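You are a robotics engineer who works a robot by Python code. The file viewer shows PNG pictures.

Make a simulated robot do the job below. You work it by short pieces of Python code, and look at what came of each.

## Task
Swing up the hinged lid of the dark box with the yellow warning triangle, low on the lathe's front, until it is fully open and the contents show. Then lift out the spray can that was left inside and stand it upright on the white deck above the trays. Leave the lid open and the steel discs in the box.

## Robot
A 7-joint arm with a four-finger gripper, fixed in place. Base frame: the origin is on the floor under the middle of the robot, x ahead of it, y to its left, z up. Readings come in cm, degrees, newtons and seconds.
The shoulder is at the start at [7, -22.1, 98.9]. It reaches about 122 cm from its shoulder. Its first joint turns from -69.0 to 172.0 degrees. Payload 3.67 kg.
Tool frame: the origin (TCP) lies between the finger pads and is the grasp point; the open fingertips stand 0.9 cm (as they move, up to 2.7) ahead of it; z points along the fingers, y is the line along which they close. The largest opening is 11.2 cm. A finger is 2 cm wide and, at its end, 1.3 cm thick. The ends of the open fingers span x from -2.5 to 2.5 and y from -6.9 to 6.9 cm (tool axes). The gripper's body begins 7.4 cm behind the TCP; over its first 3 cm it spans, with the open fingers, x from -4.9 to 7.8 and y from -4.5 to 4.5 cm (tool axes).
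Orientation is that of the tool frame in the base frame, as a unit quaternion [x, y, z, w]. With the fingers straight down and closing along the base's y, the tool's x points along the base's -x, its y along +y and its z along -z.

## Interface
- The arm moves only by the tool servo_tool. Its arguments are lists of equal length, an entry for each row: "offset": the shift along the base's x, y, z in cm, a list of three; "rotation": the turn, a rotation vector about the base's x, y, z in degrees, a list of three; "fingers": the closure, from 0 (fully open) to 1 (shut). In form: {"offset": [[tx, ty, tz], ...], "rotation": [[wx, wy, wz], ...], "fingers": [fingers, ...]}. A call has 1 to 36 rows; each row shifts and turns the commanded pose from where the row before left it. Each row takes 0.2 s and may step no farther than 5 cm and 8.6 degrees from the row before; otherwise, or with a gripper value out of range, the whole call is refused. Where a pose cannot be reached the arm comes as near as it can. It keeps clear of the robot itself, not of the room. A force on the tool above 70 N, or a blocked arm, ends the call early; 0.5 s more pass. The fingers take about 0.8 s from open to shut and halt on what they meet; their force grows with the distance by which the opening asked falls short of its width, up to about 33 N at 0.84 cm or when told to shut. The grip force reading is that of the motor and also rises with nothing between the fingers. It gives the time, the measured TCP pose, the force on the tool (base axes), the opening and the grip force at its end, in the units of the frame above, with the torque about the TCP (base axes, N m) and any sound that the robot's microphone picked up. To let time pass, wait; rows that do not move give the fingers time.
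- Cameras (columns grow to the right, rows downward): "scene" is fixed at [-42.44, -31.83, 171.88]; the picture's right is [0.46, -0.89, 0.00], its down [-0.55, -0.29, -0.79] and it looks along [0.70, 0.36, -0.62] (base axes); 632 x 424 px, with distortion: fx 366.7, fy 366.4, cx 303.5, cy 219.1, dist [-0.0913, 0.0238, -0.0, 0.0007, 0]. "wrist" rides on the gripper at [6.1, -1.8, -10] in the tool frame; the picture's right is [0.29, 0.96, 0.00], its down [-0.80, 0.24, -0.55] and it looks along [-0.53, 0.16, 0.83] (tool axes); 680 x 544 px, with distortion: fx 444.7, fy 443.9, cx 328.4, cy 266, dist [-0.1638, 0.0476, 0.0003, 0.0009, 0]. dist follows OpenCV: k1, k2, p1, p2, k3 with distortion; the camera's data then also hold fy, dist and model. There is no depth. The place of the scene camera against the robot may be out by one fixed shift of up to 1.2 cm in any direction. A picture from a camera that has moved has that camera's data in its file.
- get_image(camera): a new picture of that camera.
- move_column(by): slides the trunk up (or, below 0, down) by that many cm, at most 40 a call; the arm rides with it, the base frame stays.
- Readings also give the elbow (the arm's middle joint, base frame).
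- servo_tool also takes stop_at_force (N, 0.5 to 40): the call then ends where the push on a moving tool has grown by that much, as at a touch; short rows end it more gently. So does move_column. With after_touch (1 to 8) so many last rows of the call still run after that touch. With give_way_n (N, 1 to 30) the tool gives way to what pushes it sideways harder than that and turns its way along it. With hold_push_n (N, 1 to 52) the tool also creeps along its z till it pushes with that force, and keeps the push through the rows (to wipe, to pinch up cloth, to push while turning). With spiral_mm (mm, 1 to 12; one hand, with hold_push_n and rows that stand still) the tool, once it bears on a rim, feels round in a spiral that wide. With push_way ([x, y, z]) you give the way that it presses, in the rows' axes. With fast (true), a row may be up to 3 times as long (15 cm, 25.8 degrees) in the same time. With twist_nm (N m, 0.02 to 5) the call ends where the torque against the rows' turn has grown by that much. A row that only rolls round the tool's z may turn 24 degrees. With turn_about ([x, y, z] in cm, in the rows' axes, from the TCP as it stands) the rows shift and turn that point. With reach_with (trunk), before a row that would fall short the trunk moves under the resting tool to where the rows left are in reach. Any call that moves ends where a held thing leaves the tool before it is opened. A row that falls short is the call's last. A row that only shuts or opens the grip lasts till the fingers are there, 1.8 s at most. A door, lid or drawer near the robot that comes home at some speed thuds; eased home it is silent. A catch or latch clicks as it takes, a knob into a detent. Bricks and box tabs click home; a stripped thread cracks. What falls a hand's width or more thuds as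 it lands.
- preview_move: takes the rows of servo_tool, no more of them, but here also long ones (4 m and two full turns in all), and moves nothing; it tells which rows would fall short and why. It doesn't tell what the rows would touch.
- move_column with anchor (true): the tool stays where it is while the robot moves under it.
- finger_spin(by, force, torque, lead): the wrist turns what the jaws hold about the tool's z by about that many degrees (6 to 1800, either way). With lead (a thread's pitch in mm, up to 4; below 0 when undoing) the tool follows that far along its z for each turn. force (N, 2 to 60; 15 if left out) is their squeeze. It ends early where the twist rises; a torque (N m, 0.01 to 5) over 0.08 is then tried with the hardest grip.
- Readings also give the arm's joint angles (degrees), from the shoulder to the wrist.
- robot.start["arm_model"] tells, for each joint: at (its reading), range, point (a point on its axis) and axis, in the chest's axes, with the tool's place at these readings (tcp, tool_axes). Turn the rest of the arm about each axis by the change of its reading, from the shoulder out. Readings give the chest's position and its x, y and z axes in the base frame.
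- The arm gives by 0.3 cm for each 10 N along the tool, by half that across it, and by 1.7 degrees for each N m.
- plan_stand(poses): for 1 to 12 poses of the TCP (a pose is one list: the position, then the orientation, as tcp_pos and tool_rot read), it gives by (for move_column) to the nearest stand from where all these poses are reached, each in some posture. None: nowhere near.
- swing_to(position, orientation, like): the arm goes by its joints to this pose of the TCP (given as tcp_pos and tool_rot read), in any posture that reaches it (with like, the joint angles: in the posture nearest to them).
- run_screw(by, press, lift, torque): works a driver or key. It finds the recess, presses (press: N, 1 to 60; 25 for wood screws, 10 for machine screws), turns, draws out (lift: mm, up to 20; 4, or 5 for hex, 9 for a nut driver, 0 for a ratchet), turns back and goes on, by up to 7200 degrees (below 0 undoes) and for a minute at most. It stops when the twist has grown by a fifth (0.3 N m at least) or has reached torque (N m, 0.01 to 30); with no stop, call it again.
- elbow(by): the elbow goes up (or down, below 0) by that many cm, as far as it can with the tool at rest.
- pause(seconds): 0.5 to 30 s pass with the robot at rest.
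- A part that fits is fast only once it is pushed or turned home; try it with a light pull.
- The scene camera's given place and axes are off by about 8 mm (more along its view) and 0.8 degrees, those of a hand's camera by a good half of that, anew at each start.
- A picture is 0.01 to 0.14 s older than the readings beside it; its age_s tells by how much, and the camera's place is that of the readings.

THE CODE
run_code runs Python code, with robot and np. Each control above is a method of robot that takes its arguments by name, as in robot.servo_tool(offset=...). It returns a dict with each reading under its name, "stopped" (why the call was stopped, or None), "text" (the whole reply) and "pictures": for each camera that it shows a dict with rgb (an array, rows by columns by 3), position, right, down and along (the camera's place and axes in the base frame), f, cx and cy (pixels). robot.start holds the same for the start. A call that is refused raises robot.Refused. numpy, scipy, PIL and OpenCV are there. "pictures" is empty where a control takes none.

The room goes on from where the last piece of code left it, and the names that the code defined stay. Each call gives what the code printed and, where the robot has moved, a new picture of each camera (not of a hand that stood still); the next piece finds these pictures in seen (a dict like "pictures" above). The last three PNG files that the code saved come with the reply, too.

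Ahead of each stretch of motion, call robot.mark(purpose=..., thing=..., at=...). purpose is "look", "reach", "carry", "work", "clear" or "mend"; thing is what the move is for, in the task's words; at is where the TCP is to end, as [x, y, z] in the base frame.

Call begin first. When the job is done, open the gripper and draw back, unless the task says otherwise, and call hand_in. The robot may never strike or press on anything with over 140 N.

Request:
begin()

```text
The code runs in /workdir/runs/start0.
t: 0.0
tcp_pos: [62.86, 1.9, 119.14]
tool_rot: [-0.001, 1.0, 0.001, 0.0]
ft_force: [-0.4, 0.6, -0.6]
wrist_torque: [0.03, -0.01, -0.01]
gripper_width: 11.21
finger_force: 0.1
joint angles: [134.4, 24.7, 80.2, 93.1, 130.5, 97.6, -112.5]
elbow: [42.39, -40.89, 132.6]
trunk travel left (down, up): [-43.7, 40.3]
chest position: [0.1, -0.05, 98.89]
chest axes: [[1.0, 0.0004, -0.0002], [-0.0004, 1.0, 0.0003], [0.0002, -0.0003, 1.0]]
at 0 s; pictures: scene, wrist
```

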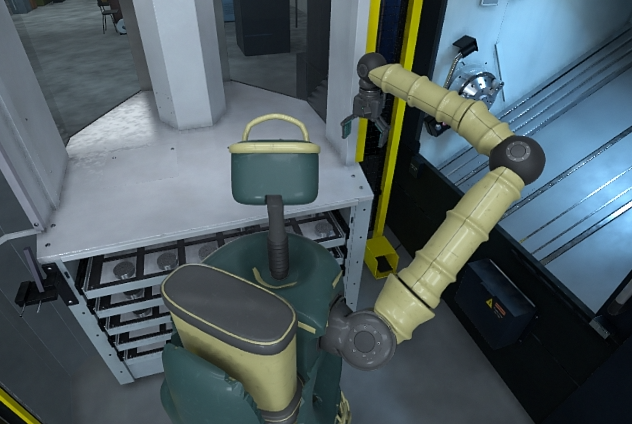

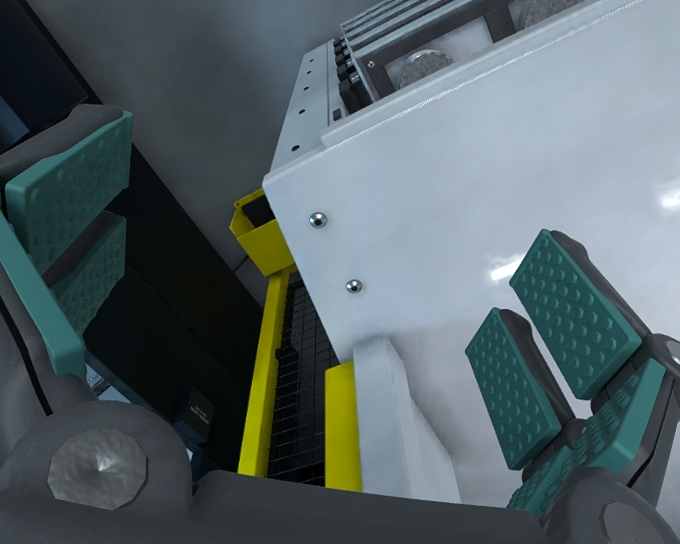

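```python
import numpy as np, cv2
from PIL import Image
s=robot.start
print(s.keys())
for k,v in s.items():
    if k not in('pictures','text'): print(k,v)
for c,p in s['pictures'].items():
    print(c,{k:v for k,v in p.items() if k!='rgb'})
im=s['pictures']['scene']['rgb']
def crop(im,x0,y0,x1,y1,sc,name,gamma=1.0):
    a=im[y0:y1,x0:x1].astype(np.float32)/255
    a=(a**gamma*255).clip(0,255).astype(np.uint8)
    a=cv2.resize(a,None,fx=sc,fy=sc,interpolation=cv2.INTER_CUBIC)
    Image.fromarray(a).save(name)
crop(im,430,230,570,370,7,'box.png',0.55)
crop(im,0,0,632,424,2,'full.png',0.7)
```

```text
dict_keys(['stopped', 'text', 't', 'tcp_pos', 'tool_rot', 'ft_force', 'wrist_torque', 'gripper_width', 'finger_force', 'joint angles', 'elbow', 'trunk travel left (down, up)', 'chest position', 'chest axes', 'pictures', 'arm_model'])
stopped None
t 0.0
tcp_pos [62.86, 1.9, 119.14]
tool_rot [-0.001, 1.0, 0.001, 0.0]
ft_force [-0.4, 0.6, -0.6]
wrist_torque [0.03, -0.01, -0.01]
gripper_width 11.21
finger_force 0.1
joint angles [134.4, 24.7, 80.2, 93.1, 130.5, 97.6, -112.5]
elbow [42.39, -40.89, 132.6]
trunk travel left (down, up) [-43.7, 40.3]
chest position [0.1, -0.05, 98.89]
chest axes [[1.0, 0.0004, -0.0002], [-0.0004, 1.0, 0.0003], [0.0002, -0.0003, 1.0]]
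arm_model {'at': [134.42, 24.74, 80.19, 93.06, 130.5, 97.63, -112.5], 'range': [[-66.0, 170.0], [-23.0, 147.0], [-147.0, 147.0], [2.0, 144.0], [-164.0, 164.0], [-115.0, 115.0], [-172.0, 172.0]], 'point': [[6.98, -13.59, 0.01], [6.98, -22.12, 0.02], [17.1, -28.65, 9.94], [42.22, -40.6, 33.69], [50.49, -27.88, 38.08], [62.84, 2.01, 42.41], [62.84, 2.01, 36.91]], 'axis': [[0.0, -1.0, 0.0003], [0.7, -0.0002, -0.7141], [0.6486, -0.4184, 0.6359], [-0.6388, 0.155, 0.7536], [0.3786, 0.916, 0.1325], [-0.9242, 0.382, -0.0001], [0.0, -0.0002, -1.0]], 'slides': [False, False, False, False, False, False, False], 'tcp': [62.84, 2.01, 20.26], 'tool_axes': [[-1.0, -0.0008, 0.0], [-0.0008, 1.0, -0.0002], [0.0, -0.0002, -1.0]]}
scene {'position': array([-42.44, -31.83, 171.88]), 'right': array([ 0.4636, -0.886 ,  0.    ]), 'down': array([-0.5468, -0.2861, -0.7868]), 'along': array([ 0.6971,  0.3648, -0.6172]), 'f': 366.7, 'cx': 303.5, 'cy': 219.1, 'fy': 366.4, 'dist': array([-0.0913,  0.0238, -0.    ,  0.0007,  0.    ]), 'model': 'radial', 'age_s': 0.071}
wrist {'position': array([ 56.79,   0.13, 129.13]), 'right': array([-0.2885,  0.9574, -0.0011]), 'down': array([0.7964, 0.2405, 0.5549]), 'along': array([ 0.5315,  0.1592, -0.8319]), 'f': 444.7, 'cx': 328.4, 'cy': 266.0, 'fy': 443.9, 'dist': array([-0.1638,  0.0476,  0.0003,  0.0009,  0.    ]), 'model': 'radial', 'age_s': 0.071}
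at 0 s; pictures: box.png, full.png
```

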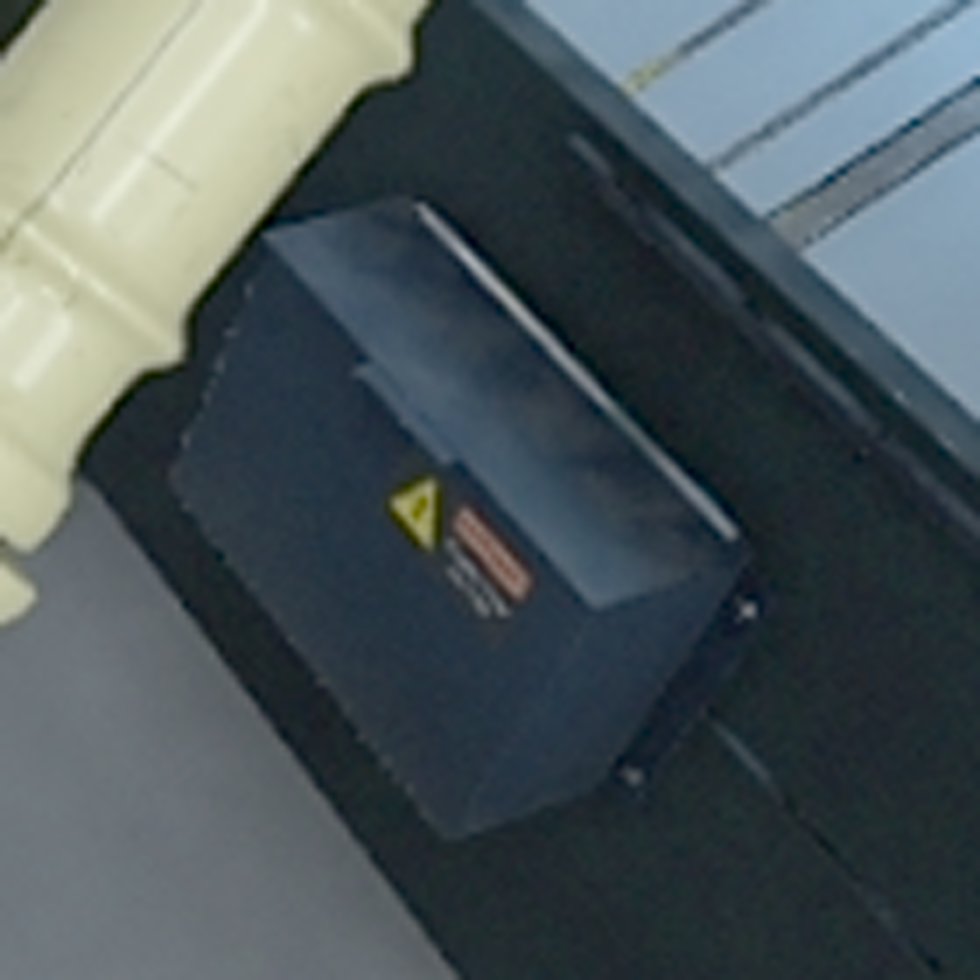

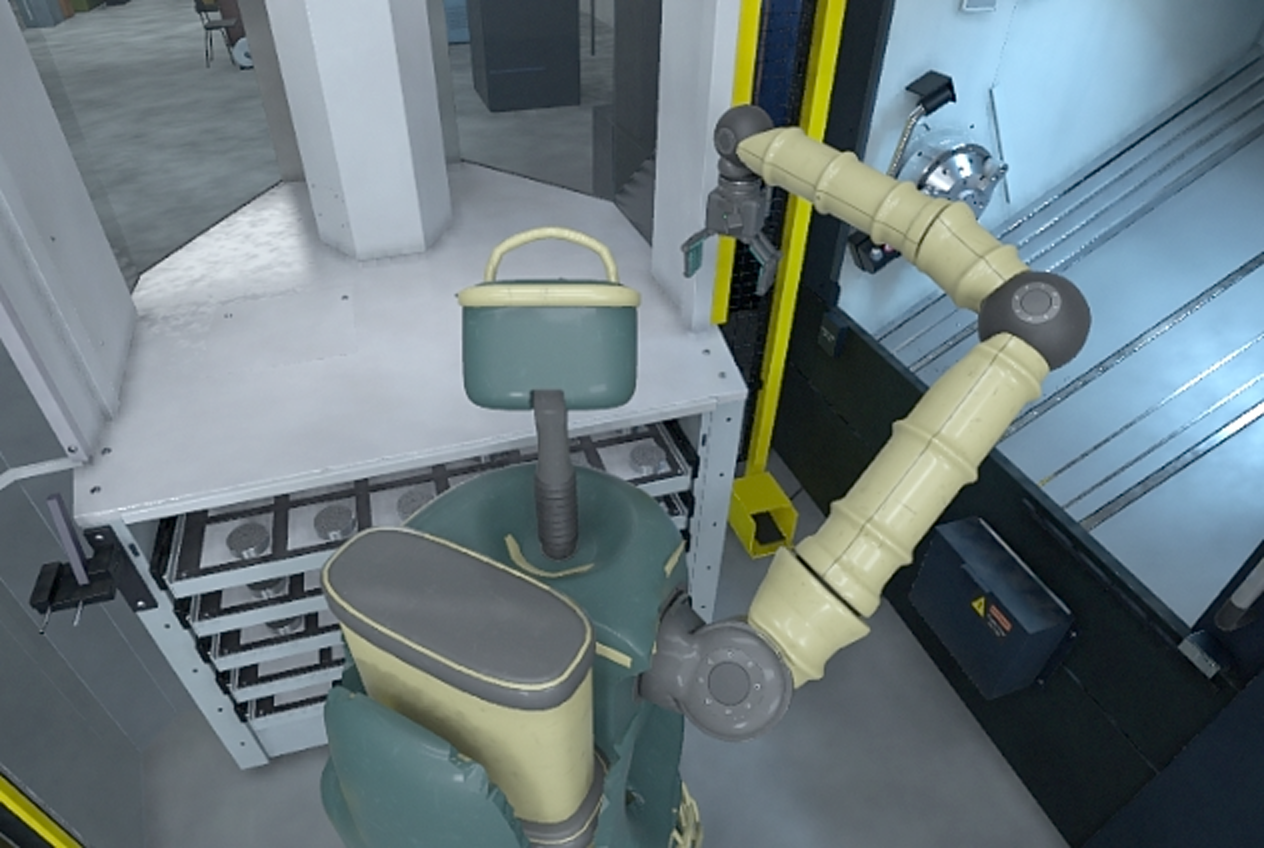

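```python
from scipy.spatial.transform import Rotation as R
np.set_printoptions(precision=3,suppress=True)
def ray(p,u,v):
    K=np.array([[p['f'],0,p['cx']],[0,p['fy'],p['cy']],[0,0,1]])
    x,y=cv2.undistortPointsIter(np.array([[[u,v]]],float),K,np.array(p['dist'],float),None,None,(3,100,1e-9))[0,0]
    d=x*np.array(p['right'])+y*np.array(p['down'])+np.array(p['along'])
    return np.array(p['position'],float),d/np.linalg.norm(d)
def onz(p,u,v,z):
    o,d=ray(p,u,v); return o+d*(z-o[2])/d[2]
def onplane(p,u,v,p0,n):
    o,d=ray(p,u,v); return o+d*np.dot(np.array(p0)-o,n)/np.dot(d,n)
def proj(p,X):
    X=np.atleast_2d(np.array(X,float))-p['position']
    M=np.array([p['right'],p['down'],p['along']])
    K=np.array([[p['f'],0,p['cx']],[0,p['fy'],p['cy']],[0,0,1]])
    return cv2.projectPoints((X@M.T).reshape(-1,1,3),np.zeros(3),np.zeros(3),K,np.array(p['dist'],float))[0].reshape(-1,2)
def tri(obs):
    A=np.zeros((3,3));b=np.zeros(3);rs=[]
    for p,u,v in obs:
        o,d=ray(p,u,v);P=np.eye(3)-np.outer(d,d);A+=P;b+=P@o;rs.append((o,P))
    X=np.linalg.solve(A,b)
    return X,[round(float(np.linalg.norm(P@(X-o))),2) for o,P in rs]
S0=s['pictures']['scene'];W0=s['pictures']['wrist']
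def bx(u,v): return 430+(u+.5)/7-.5,230+(v+.5)/7-.5
print('floor line',onz(S0,*bx(95,485),0),onz(S0,*bx(455,970),0),onz(S0,535,422,0),onz(S0,385,225,0))
pts=dict(hL=(418,205),hR=(737,537),fL=(265,237),fR=(597,608),bL=(170,480),bR=(447,838),bRb=(612,775),tabL=(355,373),tabR=(440,468),scr1=(748,608),scr2=(633,775))
for k,v in pts.items():
    print(k,bx(*v),[onz(S0,*bx(*v),z) for z in (30,50,60,70)])
print('deck bolts',tri([(S0,361,187.5),(W0,318,220)]),tri([(S0,353.5,175.7),(W0,354,286)]),tri([(S0,373.5,196),(W0,264,178)]))
print('wrist floor',onz(W0,135,150,0),onz(W0,232,270,0),onz(W0,20,3,0),onz(W0,100,100,0))
crop(W0['rgb'],0,0,680,544,1.7,'w.png',0.55)
```

```text
floor line [121.654 -40.849   0.   ] [ 87.314 -74.388   0.   ] [ 66.857 -94.811   0.   ] [173.586  12.498   0.   ]
hL (489.2857142857143, 258.85714285714283) [array([134.097, -57.258,  30.   ]), array([109.211, -53.673,  50.   ]), array([ 96.769, -51.881,  60.   ]), array([ 84.326, -50.089,  70.   ])]
hR (534.8571428571429, 306.2857142857143) [array([108.861, -81.959,  30.   ]), array([ 87.533, -74.892,  50.   ]), array([ 76.869, -71.359,  60.   ]), array([ 66.205, -67.826,  70.   ])]
fL (467.42857142857144, 263.42857142857144) [array([124.589, -46.504,  30.   ]), array([101.044, -44.436,  50.   ]), array([ 89.271, -43.401,  60.   ]), array([ 77.499, -42.367,  70.   ])]
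fR (514.8571428571429, 316.42857142857144) [array([ 97.676, -73.073,  30.   ]), array([ 77.925, -67.259,  50.   ]), array([ 68.049, -64.352,  60.   ]), array([ 58.174, -61.445,  70.   ])]
bL (453.85714285714283, 298.1428571428571) [array([ 95.916, -44.059,  30.   ]), array([ 76.413, -42.335,  50.   ]), array([ 66.661, -41.473,  60.   ]), array([ 56.909, -40.611,  70.   ])]
bR (493.42857142857144, 349.2857142857143) [array([ 74.071, -65.472,  30.   ]), array([ 57.647, -60.729,  50.   ]), array([ 49.435, -58.358,  60.   ]), array([ 41.223, -55.987,  70.   ])]
bRb (517.0, 340.2857142857143) [array([ 83.752, -74.877,  30.   ]), array([ 65.964, -68.809,  50.   ]), array([ 57.069, -65.775,  60.   ]), array([ 48.175, -62.741,  70.   ])]
tabL (480.2857142857143, 282.85714285714283) [array([112.752, -54.871,  30.   ]), array([ 90.876, -51.623,  50.   ]), array([ 79.937, -49.999,  60.   ]), array([ 68.999, -48.375,  70.   ])]
tabR (492.42857142857144, 296.42857142857144) [array([105.928, -61.718,  30.   ]), array([ 85.014, -57.505,  50.   ]), array([ 74.556, -55.399,  60.   ]), array([ 64.099, -53.292,  70.   ])]
scr1 (536.4285714285714, 316.42857142857144) [array([102.412, -82.824,  30.   ]), array([ 81.993, -75.635,  50.   ]), array([ 71.783, -72.041,  60.   ]), array([ 61.574, -68.447,  70.   ])]
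scr2 (520.0, 340.2857142857143) [array([ 84.364, -76.149,  30.   ]), array([ 66.489, -69.901,  50.   ]), array([ 57.552, -66.778,  60.   ]), array([ 48.614, -63.654,  70.   ])]
deck bolts (array([75.626,  4.54 , 92.492]), [0.21, 0.21]) (array([81.206,  9.936, 93.411]), [0.17, 0.17]) (array([73.447, -1.356, 91.577]), [0.36, 0.36])
wrist floor [115.261 -44.795   0.   ] [150.797  -7.353   0.   ] [ 80.494 -81.445   0.   ] [102.266 -56.815   0.   ]
at 0 s; pictures: w.png
```

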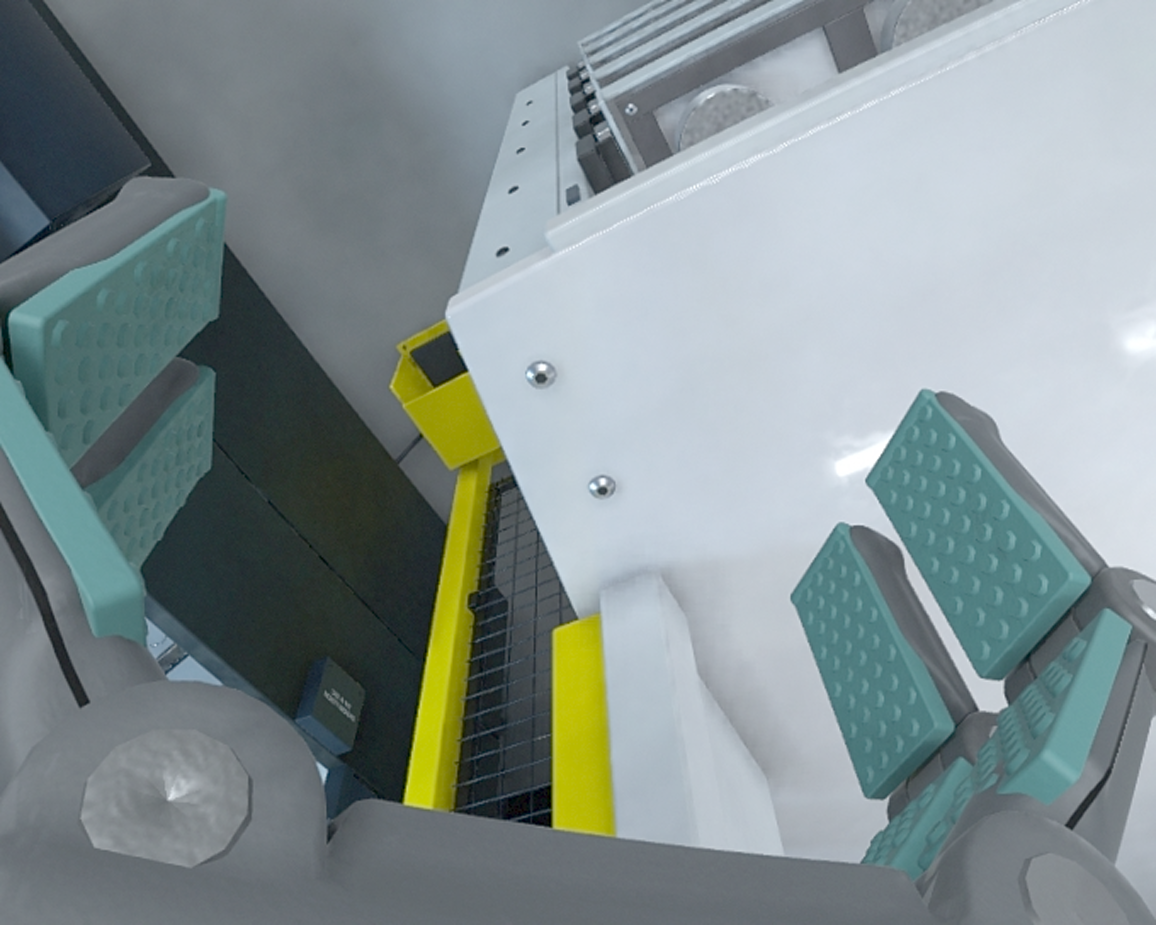

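```python
crop(W0['rgb'],0,0,150,170,6,'w.png',0.5)
print(tri([(S0,*bx(*pts['bL'])),(W0,88,98)]),tri([(S0,*bx(*pts['fL'])),(W0,29.5,130.5)]))
n=np.array([-1,1,0])/2**.5; a=np.array([1,1,0])/2**.5; ez=np.array([0,0,1.])
for d in (-98,-100,-102):
  print(d)
  for k in ('fL','fR','bL','bR','tabL','tabR'):
    X=onplane(S0,*bx(*pts[k]),n*d,n);print('  ',k,X,X@a)
for d in (-110,-112,-114):
  for k in ('hL','hR','bRb','scr1','scr2'):
    X=onplane(S0,*bx(*pts[k]),n*d,n);print(d,k,X,X@a)
for uv in [(373,196),(37,259),(66,150),(160,128),(215,126),(345,165),(326,135),(240,215),(320,203)]:
    print(uv,onz(S0,*uv,92.3))
print([onz(W0,*uv,92.3) for uv in [(264,178),(330,143),(640,0),(352,345),(388,340),(340,362)]])
```

```text
(array([ 89.671, -43.49 ,  36.38 ]), [0.02, 0.02]) (array([ 89.791, -43.283,  59.283]), [0.27, 0.27])
-98
   fL [ 94.714 -43.879  55.377] 35.945170859704426
   fR [ 72.833 -65.76   55.156] 5.000856773265261
   bL [ 94.646 -43.947  31.302] 35.84976266133571
   bR [ 73.334 -65.259  30.898] 5.710235309730179
   tabL [ 87.475 -51.118  53.109] 25.708460843307567
   tabR [ 81.746 -56.847  53.125] 17.606277579964647
-100
   fL [ 97.314 -44.108  53.169] 37.62213724200955
   fR [ 75.018 -66.404  52.944] 6.091214448627923
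   bL [ 97.245 -44.177  28.637] 37.52492039861091
   bR [ 75.529 -65.892  28.225] 6.8140406131399684
   tabL [ 89.938 -51.483  50.857] 27.191370792198494
   tabR [ 84.1   -57.321  50.873] 18.935595135944716
-102
   fL [ 99.914 -44.336  50.96 ] 39.2991036243147
   fR [ 77.203 -67.047  50.731] 7.181572123990602
   bL [ 99.844 -44.406  25.972] 39.200078135886145
   bR [ 77.724 -66.526  25.552] 7.917845916549783
   tabL [ 92.401 -51.849  48.606] 28.674280741089426
   tabR [ 86.454 -57.795  48.622] 20.26491269192483
-110 hL [102.812 -52.752  55.143] 35.39788924392828
-110 hR [ 82.379 -73.185  54.833] 6.501244567743285
-110 bRb [ 81.466 -74.097  32.57 ] 5.210760875541061
-110 scr1 [ 80.466 -75.098  51.496] 3.7956961752512712
-110 scr2 [ 80.697 -74.867  34.103] 4.122118456553807
-112 hL [105.284 -53.108  53.156] 36.894279235565605
-112 hR [ 84.503 -73.889  52.841] 7.505786836251479
-112 bRb [ 83.575 -74.817  30.199] 6.193337913384652
-112 scr1 [ 82.558 -75.834  49.447] 4.754187497998273
-112 scr2 [ 82.792 -75.599  31.758] 5.08616578961398
-114 hL [107.756 -53.464  51.169] 38.390669227202956
-114 hR [ 86.628 -74.592  50.849] 8.510329104759645
-114 bRb [ 85.684 -75.536  27.828] 7.175914951228237
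-114 scr1 [ 84.65  -76.571  47.398] 5.7126788207452845
-114 scr2 [ 84.888 -76.332  29.413] 6.050213122674164
(373, 196) [72.54  -1.756 92.3  ]
(37, 259) [-10.828  81.63   92.3  ]
(66, 150) [ 42.118 143.514  92.3  ]
(160, 128) [ 81.543 118.944  92.3  ]
(215, 126) [96.487 93.729 92.3  ]
(345, 165) [89.594 16.906 92.3  ]
(326, 135) [113.146  36.884  92.3  ]
(240, 215) [39.015 36.441 92.3  ]
(320, 203) [58.91  14.269 92.3  ]
[array([72.969, -1.007, 92.3  ]), array([68.235,  3.677, 92.3  ]), array([49.437, 23.163, 92.3  ]), array([89.898, 12.862, 92.3  ]), array([88.007, 16.518, 92.3  ]), array([92.919, 12.392, 92.3  ])]
at 0 s; pictures: w.png
```

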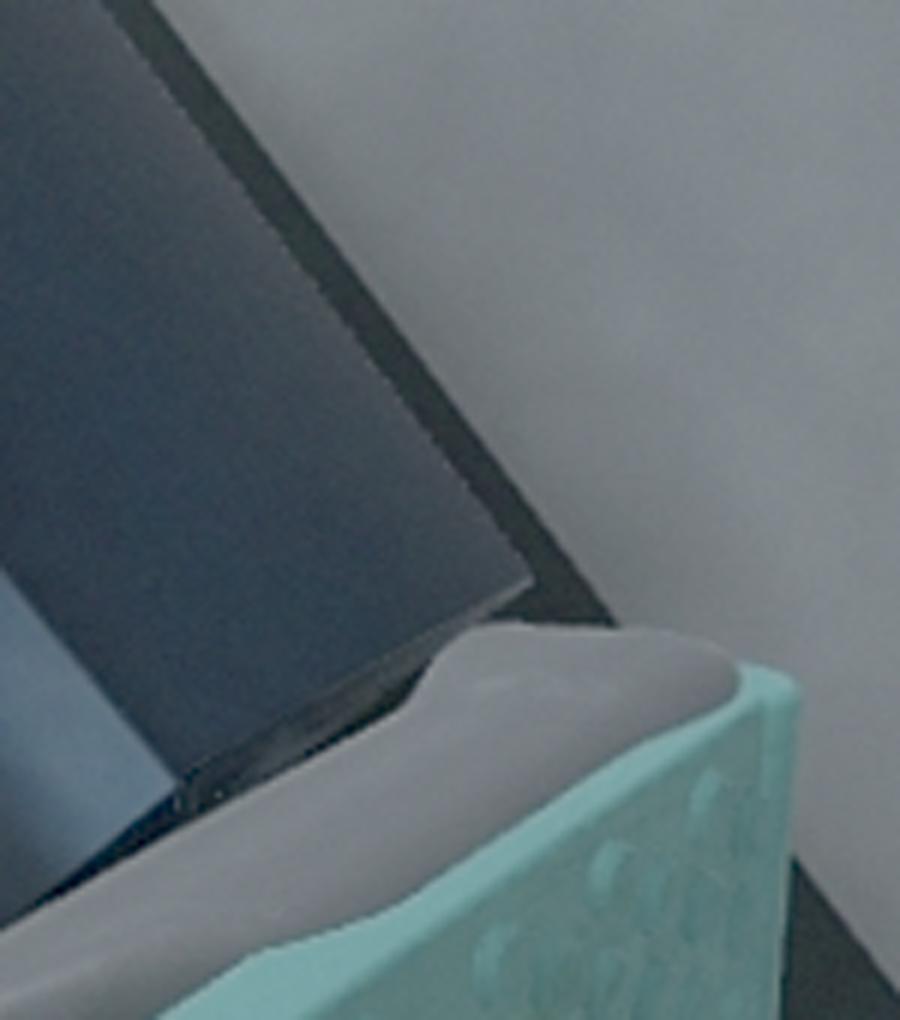

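```python
from scipy.spatial.transform import Slerp
def P(d,aa,z): return d*n+aa*a+z*ez
def daz(X): X=np.array(X);return np.array([X@n,X@a,X[2]])
def Rp(th,yaw=0):
    t=np.radians(th); z=-n*np.cos(t)-ez*np.sin(t); y=a.copy(); x=np.cross(y,z)
    return R.from_rotvec([0,0,np.radians(yaw)])*R.from_matrix(np.array([x,y,z]).T)
cmd=dict(p=np.array(s['tcp_pos']),r=R.from_quat(s['tool_rot']),f=0.0)
def rows_from(poses,p0=None,r0=None):
    p=cmd['p'] if p0 is None else p0; r=cmd['r'] if r0 is None else r0
    off=[];rot=[];fi=[]
    for q,rr,f in poses:
        off.append((q-p).tolist());rot.append(np.degrees((rr*r.inv()).as_rotvec()).tolist());fi.append(float(np.clip(f,0,1)));p,r=q,rr
    return dict(offset=off,rotation=rot,fingers=fi)
def line(p1,r1,f1=None,step=3.5,astep=6,N=None,ease=True):
    p0,r0,f0=cmd['p'],cmd['r'],cmd['f']
    if f1 is None:f1=f0
    L=np.linalg.norm(p1-p0);A=np.degrees((r1*r0.inv()).magnitude())
    if N is None:N=int(max(2,np.ceil(max(L/step,A/astep)*(1.3 if ease else 1))))
    w=np.ones(N)
    if ease:
        t=(np.arange(N)+.5)/N; w=np.minimum(1,np.minimum(t,1-t)/0.23)
    u=np.cumsum(w)/w.sum();u[-1]=1
    sl=Slerp([0,1],R.concatenate([r0,r1]))
    return [(p0+(p1-p0)*k,sl(k),f0+(f1-f0)*k) for k in u]
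log=[]
def show(r):
    print('stopped',r['stopped'],'| tcp',r['tcp_pos'],'daz',daz(r['tcp_pos']),'F',r['ft_force'],'Fdaz',daz(r['ft_force']),'T',r['wrist_torque'],'w',r['gripper_width'],'ff',r['finger_force'])
    print('   q',r['joint angles'],'elbow',r['elbow'],daz(r['elbow']),'chest',r['chest position'],{k:v for k,v in r.items() if k not in s})
def go(poses,**kw):
    global last
    r=robot.servo_tool(**rows_from(poses),**kw);last=r;log.append(r)
    if r['stopped'] is None: cmd.update(p=poses[-1][0],r=poses[-1][1],f=poses[-1][2])
    else: cmd.update(p=np.array(r['tcp_pos']),r=R.from_quat(r['tool_rot']));print(r['text'])
    show(r);return r
print(Rp(90).as_matrix(),Rp(30).as_matrix())
for uv in [(500,30),(980,500),(575,140),(880,440)]: print(daz(onplane(S0,*bx(*uv),-107.5*n,n)))
ps=[(P(-80,18,76),Rp(65),.5),(P(-88,18,57),Rp(30),1),(P(-91,18,55),Rp(30),1),(P(-96,18,66),Rp(50),1),(P(-104,18,72),Rp(75),1),(P(-100,18,72),Rp(90),0),(P(-100,18,50),Rp(90),0)]
r=robot.preview_move(**rows_from(ps));print(r['text'])
```

```text
[[-0.707  0.707  0.   ]
 [ 0.707  0.707 -0.   ]
 [-0.    -0.    -1.   ]] [[-0.354  0.707  0.612]
 [ 0.354  0.707 -0.612]
 [-0.866  0.    -0.5  ]]
[-107.5     33.111   72.824]
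[-107.5     -4.244   71.442]
[-107.5     25.396   70.498]
[-107.5      1.526   69.775]
every row is in reach
at 0 s; pictures: scene, wrist
```

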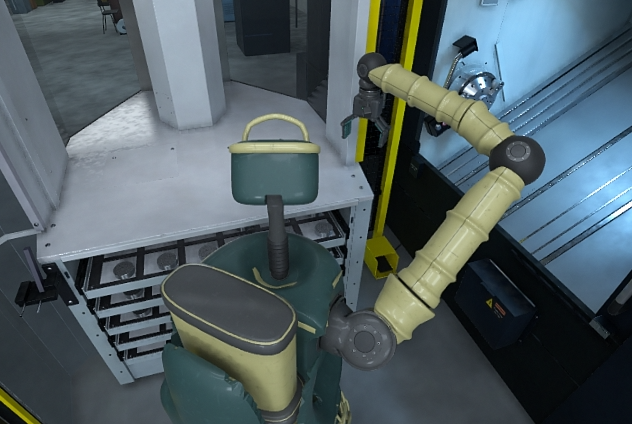

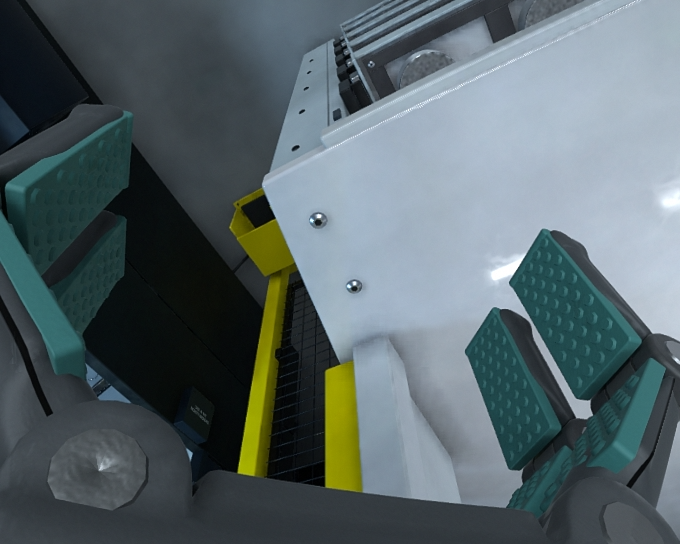

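```python
tgt=P(-80,18,71)
robot.mark(purpose="reach",thing="hinged lid of the dark box",at=tgt.tolist())
r=go(line(tgt,Rp(68),0.0,step=4))
```

```text
stopped None | tcp [69.32, -43.73, 70.92] daz [-79.938  18.095  70.92 ] F [0.5, 0.8, 0.9] Fdaz [0.212 0.919 0.9  ] T [0.01, 0.01, -0.01] w 11.21 ff 0.1
   q [118.6, 64.4, 46.1, 116.4, 69.9, 71.5, -80.4] elbow [30.09, -67.8, 108.86] [-69.219 -26.665 108.86 ] chest [0.1, -0.09, 98.9] {"joints allow a turn about the tool's z of": [250.0, -90.0]}
at 6 s; pictures: scene, wrist
```

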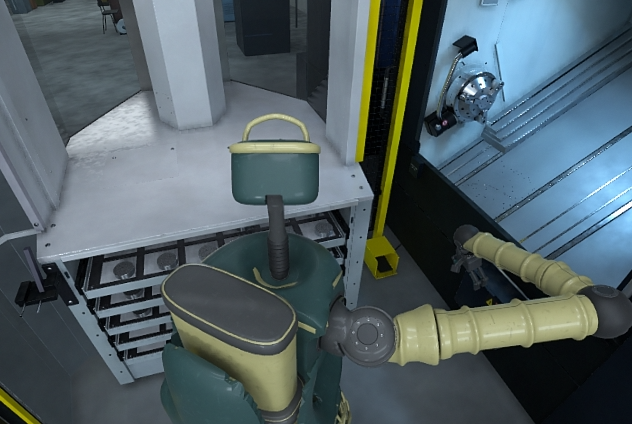

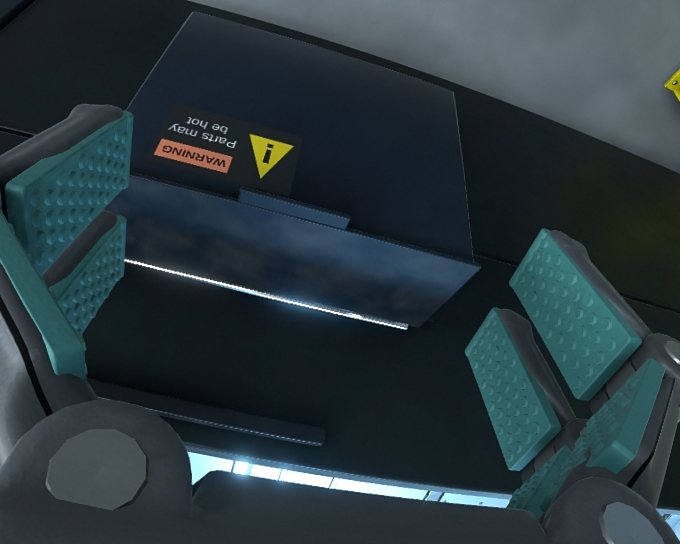

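```python
W1=seen['wrist'];S1=seen['scene']
crop(W1['rgb'],210,120,390,250,6,'a.png',0.6)
crop(W1['rgb'],360,220,510,350,7,'b.png',0.6)
crop(W1['rgb'],0,0,680,544,1.8,'c.png',0.5)
```

```text
at 6 s; pictures: a.png, b.png, c.png
```

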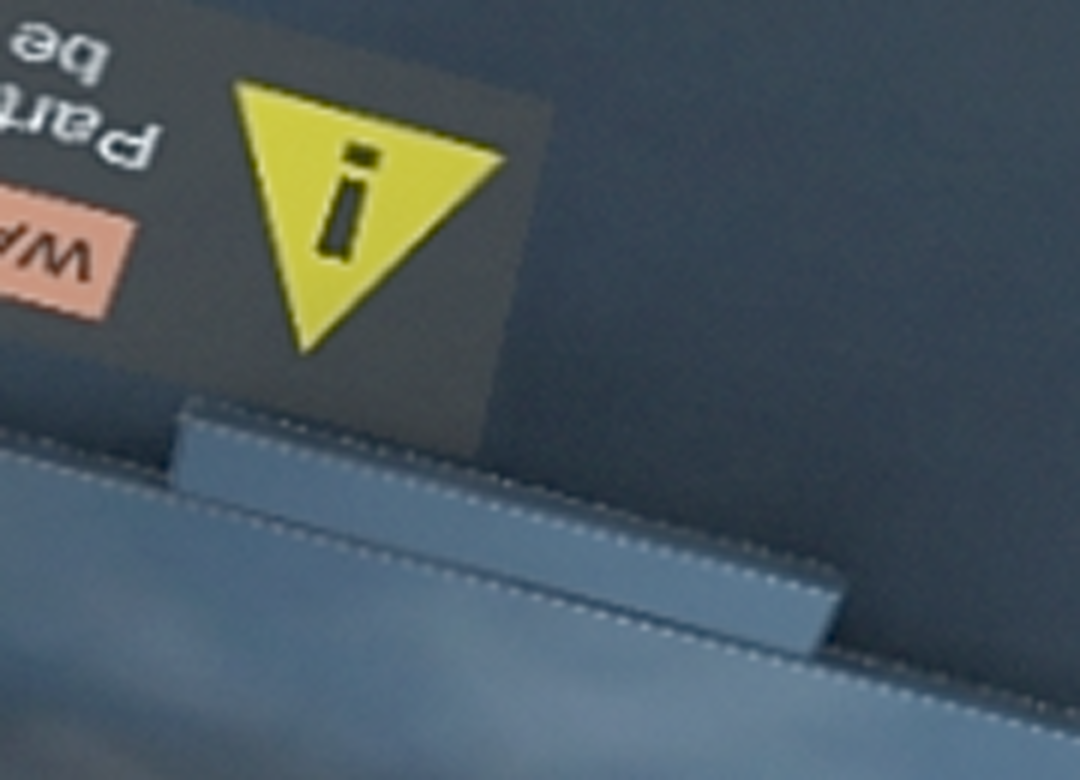

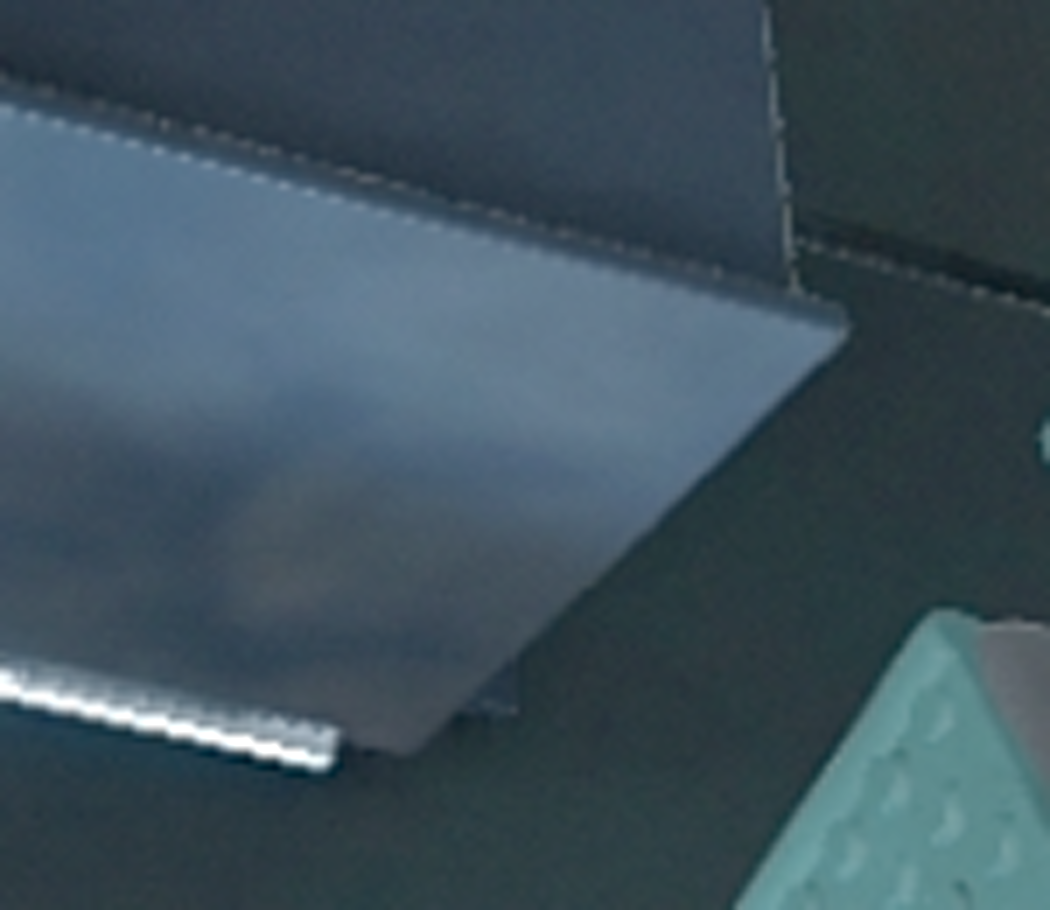

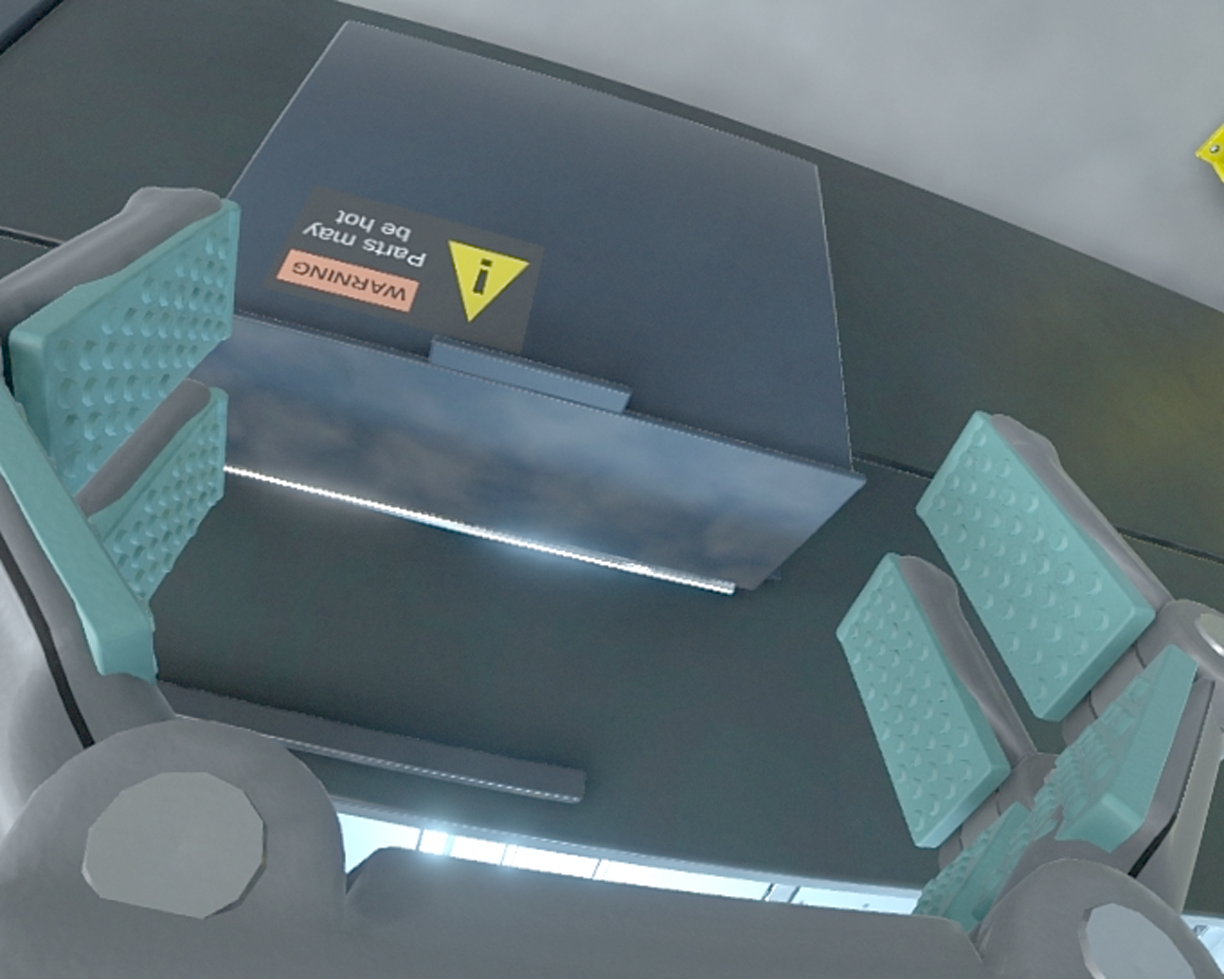

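```python
def cp(x0,y0,sc): return lambda u,v:(x0+(u+.5)/sc-.5,y0+(v+.5)/sc-.5)
A=cp(210,120,6);B=cp(360,220,7);C=cp(0,0,1.8);D=cp(0,0,6)
def T(name,obs):
    X,e=tri(obs);print(name,daz(X),e);return X
T('fL w0w1',[(W0,*D(176,788)),(W1,*B(848,332))])
T('fL s0w1',[(S0,*bx(265,237)),(W1,*B(848,332))])
T('bL w0w1',[(W0,*D(533,580)),(W1,*C(817,166))])
T('bL s0w1',[(S0,*bx(170,480)),(W1,*C(817,166))])
T('bR s0w1',[(S0,*bx(447,838)),(W1,*C(347,22))])
T('hL',[(S0,*bx(418,205)),(W1,*B(335,750))])
T('tabL',[(S0,*bx(355,373)),(W1,*A(842,597))])
T('tabR',[(S0,*bx(440,468)),(W1,*A(182,415))])
T('triTop',[(S0,*bx(432,478)),(W1,*A(305,355))])
T('triL',[(S0,*bx(390,503)),(W1,*A(505,158))])
T('triR',[(S0,*bx(431,550)),(W1,*A(235,82))])
T('rail',[(S0,*bx(572,143)),(W1,*C(580,799))])
for z in (59,59.5):
  print(z,[daz(onz(W1,*uv,z)) for uv in [B(848,332),C(240,317),B(410,752),B(335,750),C(226,468),A(842,597),A(182,415)]])
```

```text
fL w0w1 [-94.752  32.904  57.558] [0.4, 0.4]
fL s0w1 [-101.145   38.119   51.747] [0.47, 0.47]
bL w0w1 [-94.543  32.248  34.333] [0.38, 0.38]
bL s0w1 [-90.373  29.568  41.359] [0.09, 0.09]
bR s0w1 [-93.933   3.736  35.698] [0.39, 0.39]
hL [-108.362   33.594   56.338] [0.72, 0.72]
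tabL [-92.833  21.928  58.266] [0.47, 0.47]
tabR [-92.778  14.252  58.296] [0.48, 0.48]
triTop [-94.002  15.273  55.784] [0.51, 0.51]
triL [-93.705  16.926  51.794] [0.53, 0.53]
triR [-93.958  13.339  51.509] [0.55, 0.55]
rail [-108.227   25.682   69.358] [0.34, 0.34]
59 [array([-92.493,  31.673,  59.   ]), array([-92.671,   7.345,  59.   ]), array([-102.655,   31.55 ,   59.   ]), array([-103.035,   30.681,   59.   ]), array([-103.3  ,    5.764,   59.   ]), array([-91.36 ,  21.483,  59.   ]), array([-91.301,  14.271,  59.   ])]
59.5 [array([-91.911,  31.269,  59.5  ]), array([-92.084,   7.583,  59.5  ]), array([-101.805,   31.149,   59.5  ]), array([-102.175,   30.304,   59.5  ]), array([-102.433,    6.044,   59.5  ]), array([-90.808,  21.349,  59.5  ]), array([-90.75 ,  14.326,  59.5  ])]
at 6 s; pictures: none, as the robot has not moved
```

```python
tgt=P(-86,18,55.5)
robot.mark(purpose="reach",thing="tab of the hinged lid",at=tgt.tolist())
r=go(line(tgt,Rp(30),1.0,step=3,astep=5.5))
W2=robot.get_image(camera='wrist')['pictures']['wrist']
crop(W2['rgb'],0,0,680,544,1.8,'c.png',0.55);print(daz(W2['position']))
```

```text
stopped None | tcp [73.56, -47.84, 55.57] daz [-85.843  18.187  55.57 ] F [-0.4, -0.3, -0.2] Fdaz [ 0.071 -0.495 -0.2  ] T [0.0, -0.04, 0.04] w 0.0 ff 27.1
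   q [97.4, 52.8, 38.6, 110.2, 18.3, 80.0, -44.6] elbow [40.46, -62.28, 100.6] [-72.648 -15.429 100.6  ] chest [0.15, -0.05, 99.15] {"joints allow a turn about the tool's z of": [270.0, -210.0]}
[-74.246  16.447  55.26 ]
at 8 s; pictures: scene, wrist, c.png
```

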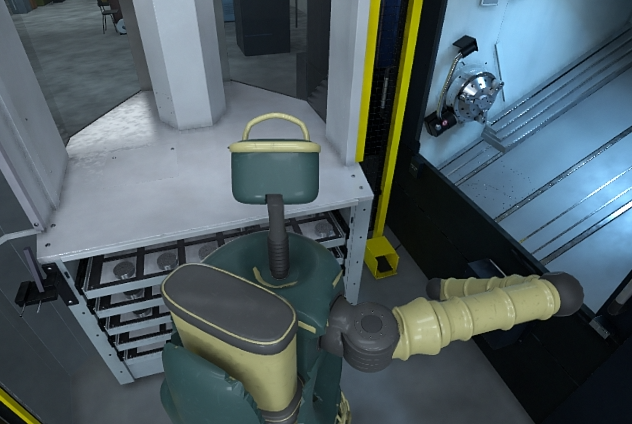

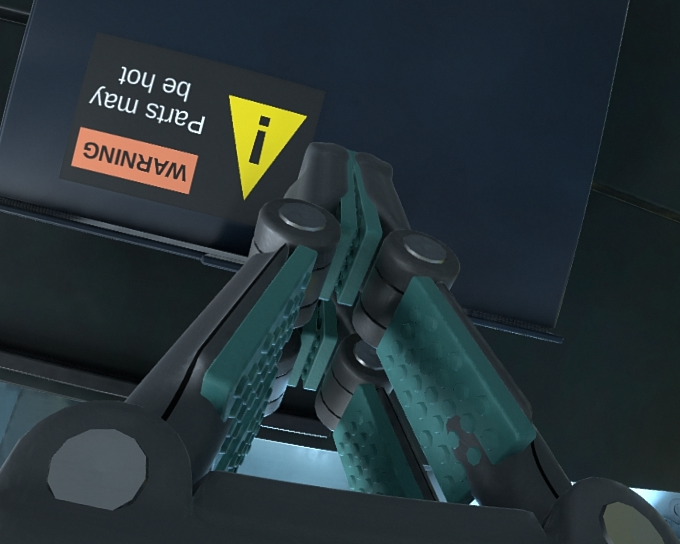

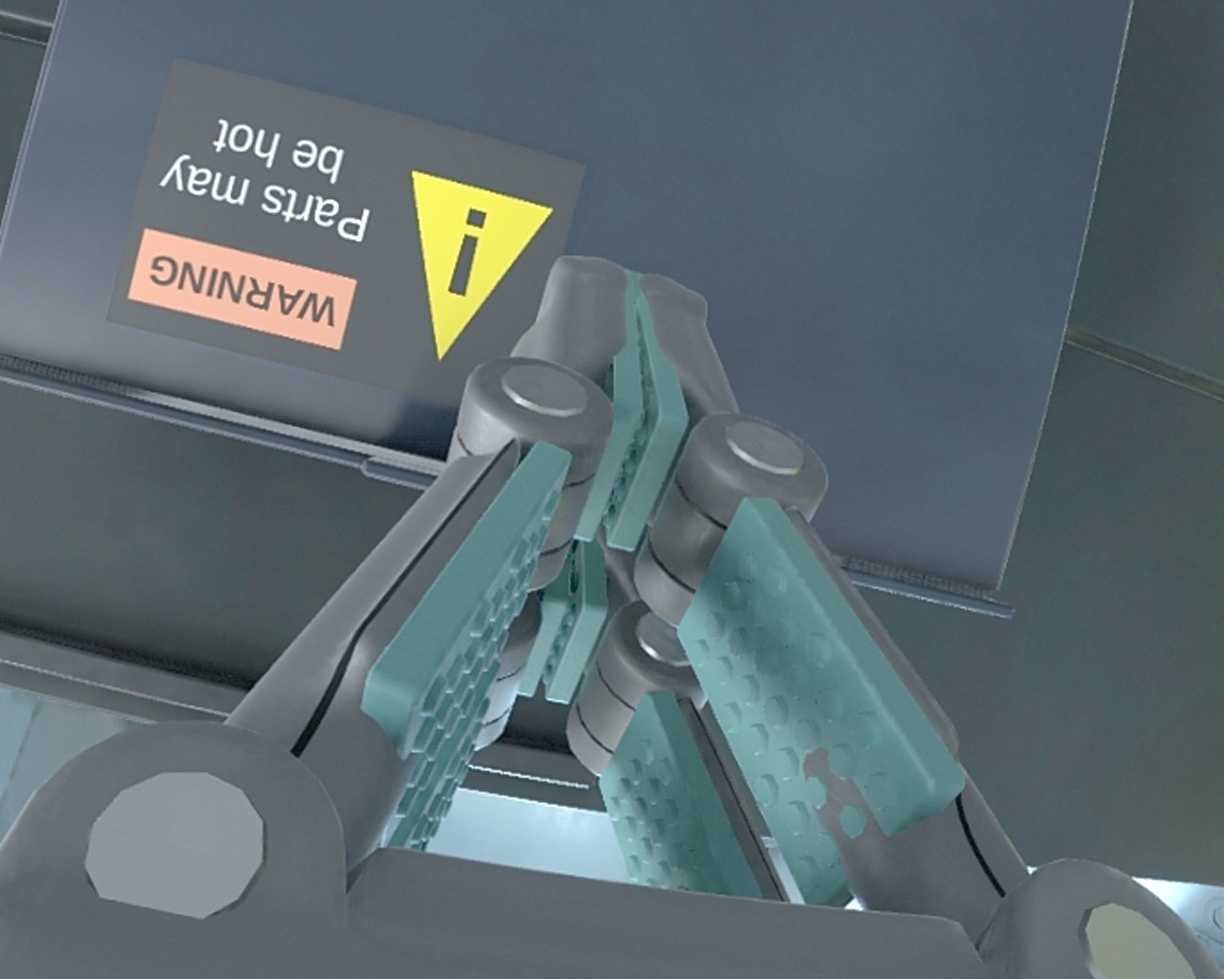

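```python
T('triTop',[(W2,*C(440,361)),(W1,*A(305,355))])
T('triL',[(W2,*C(553,209)),(W1,*A(505,158))])
T('triR',[(W2,*C(412,171)),(W1,*A(235,82))])
T('warn',[(W2,*C(357,280)),(W1,*A(137,221))])
T('warn2',[(W2,*C(128,298)),(W1,*C(276,277))])
T('fL',[(W2,*C(1013,617)),(W1,*B(848,332))])
T('tabR',[(W2,*C(364,475)),(W1,*A(182,415))])
T('rail',[(W2,*C(588,787)),(W1,*C(580,799))])
for z in (57.5,58):
  print(z,[daz(onz(W1,*uv,z)) for uv in [B(848,332),C(240,317),B(410,752),B(335,750),C(226,468),A(842,597),A(182,415)]])
# seam of the wall: horizontal line
def hline(o1,o2):
    (p,u,v),(q,u2,v2)=o1,o2
    o,d=ray(p,u,v);o_,d_=ray(q,u2,v2);o,d,o_,d_=[daz(x)[[0,2]] for x in (o,d,o_,d_)]
    t=np.linalg.solve(np.array([d,-d_]).T,o_-o);return o+t[0]*d
print('seam',hline((W1,*B(900,265)),(W2,*C(1100,350))))
# fingertip in tool frame
Rt=R.from_quat(last['tool_rot']);pt=np.array(last['tcp_pos'])
X=onplane(W2,*C(636,272),pt+Rt.apply([2.5,0,0]),Rt.apply([1,0,0]));print('tip',Rt.inv().apply(X-pt))
for uv in [(545,385),(765,445)]:
  for xx in (2.5,2.7):
    X=onplane(W2,*C(*uv),pt+Rt.apply([xx,0,0]),Rt.apply([1,0,0]));print('knuckle',Rt.inv().apply(X-pt))
crop(W2['rgb'],130,200,280,300,7,'a.png',0.5)
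crop(W2['rgb'],460,280,600,370,7,'b.png',0.5)
```

```text
triTop [-94.923  15.153  54.198] [0.03, 0.03]
triL [-94.829  16.969  49.679] [0.02, 0.02]
triR [-94.809  13.226  49.7  ] [0.06, 0.06]
warn [-94.86   12.619  52.735] [0.04, 0.04]
warn2 [-94.894   7.034  54.561] [0.05, 0.05]
fL [-94.664  33.143  57.154] [0.03, 0.03]
tabR [-93.182  14.144  57.301] [0.06, 0.06]
rail [-106.308   24.811   69.627] [0.12, 0.12]
57.5 [array([-94.24 ,  32.883,  57.5  ]), array([-94.432,   6.629,  57.5  ]), array([-105.207,   32.75 ,   57.5  ]), array([-105.617,   31.813,   57.5  ]), array([-105.903,    4.924,   57.5  ]), array([-93.017,  21.887,  57.5  ]), array([-92.954,  14.103,  57.5  ])]
58 [array([-93.658,  32.48 ,  58.   ]), array([-93.845,   6.868,  58.   ]), array([-104.356,   32.35 ,   58.   ]), array([-104.756,   31.436,   58.   ]), array([-105.035,    5.204,   58.   ]), array([-92.465,  21.752,  58.   ]), array([-92.403,  14.159,  58.   ])]
seam [-107.118   44.649]
tip [ 2.5   -0.025  1.488]
knuckle [ 2.5   -1.183 -2.866]
knuckle [ 2.7   -1.216 -3.264]
knuckle [ 2.5    1.156 -2.893]
knuckle [ 2.7    0.991 -3.29 ]
at 8 s; pictures: a.png, b.png
```

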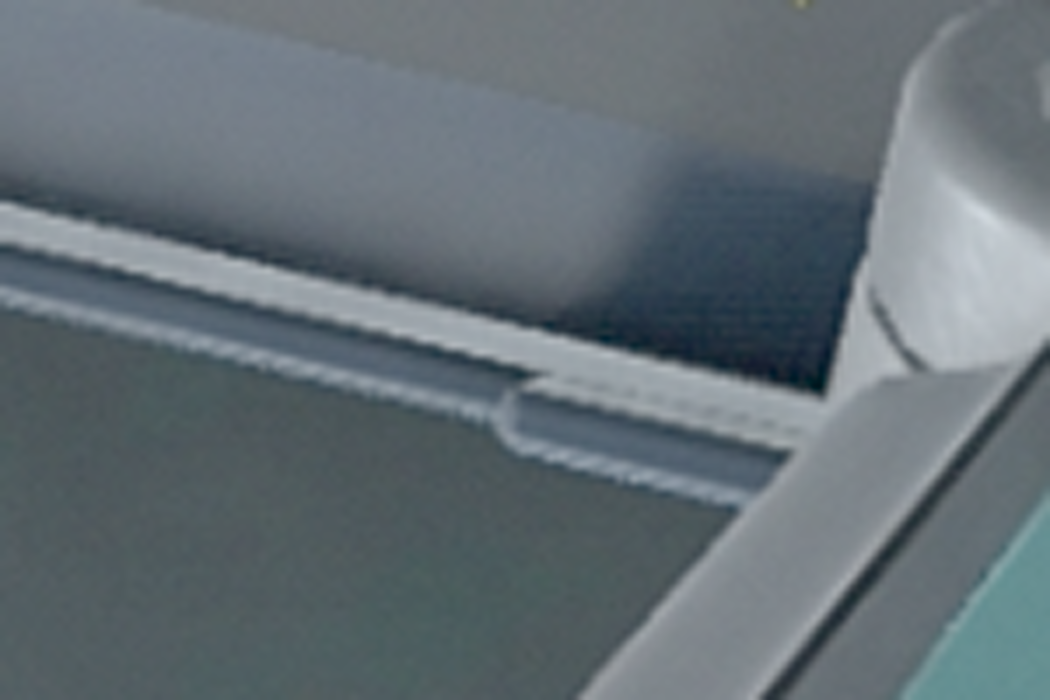

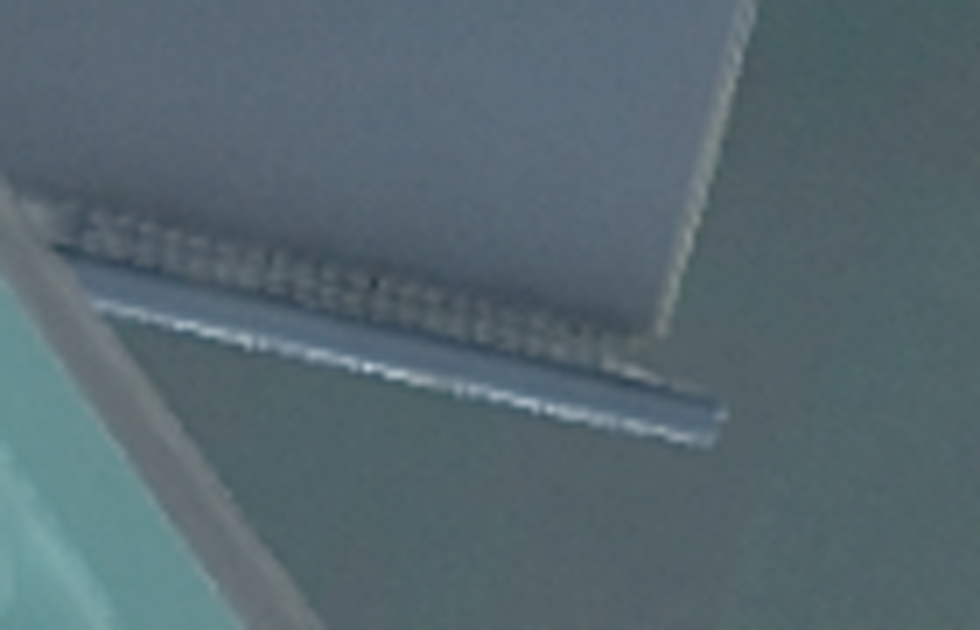

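```python
tgt=P(-91.9,17.9,54.3)
robot.mark(purpose="reach",thing="tab of the hinged lid",at=tgt.tolist())
r=go(line(tgt,Rp(30),1.0,step=1.5),stop_at_force=5)
```

```text
stopped None | tcp [77.53, -52.27, 54.48] daz [-91.782  17.862  54.48 ] F [-1.7, 0.5, -0.7] Fdaz [ 1.556 -0.849 -0.7  ] T [0.01, -0.05, -0.07] w 0.0 ff 27.5
   q [98.0, 52.7, 37.8, 103.3, 19.0, 73.0, -46.5] elbow [40.39, -62.12, 100.24] [-72.486 -15.365 100.24 ] chest [0.07, -0.05, 98.42] {"joints allow a turn about the tool's z of": [250.0, -220.0]}
at 11 s; pictures: scene, wrist
```

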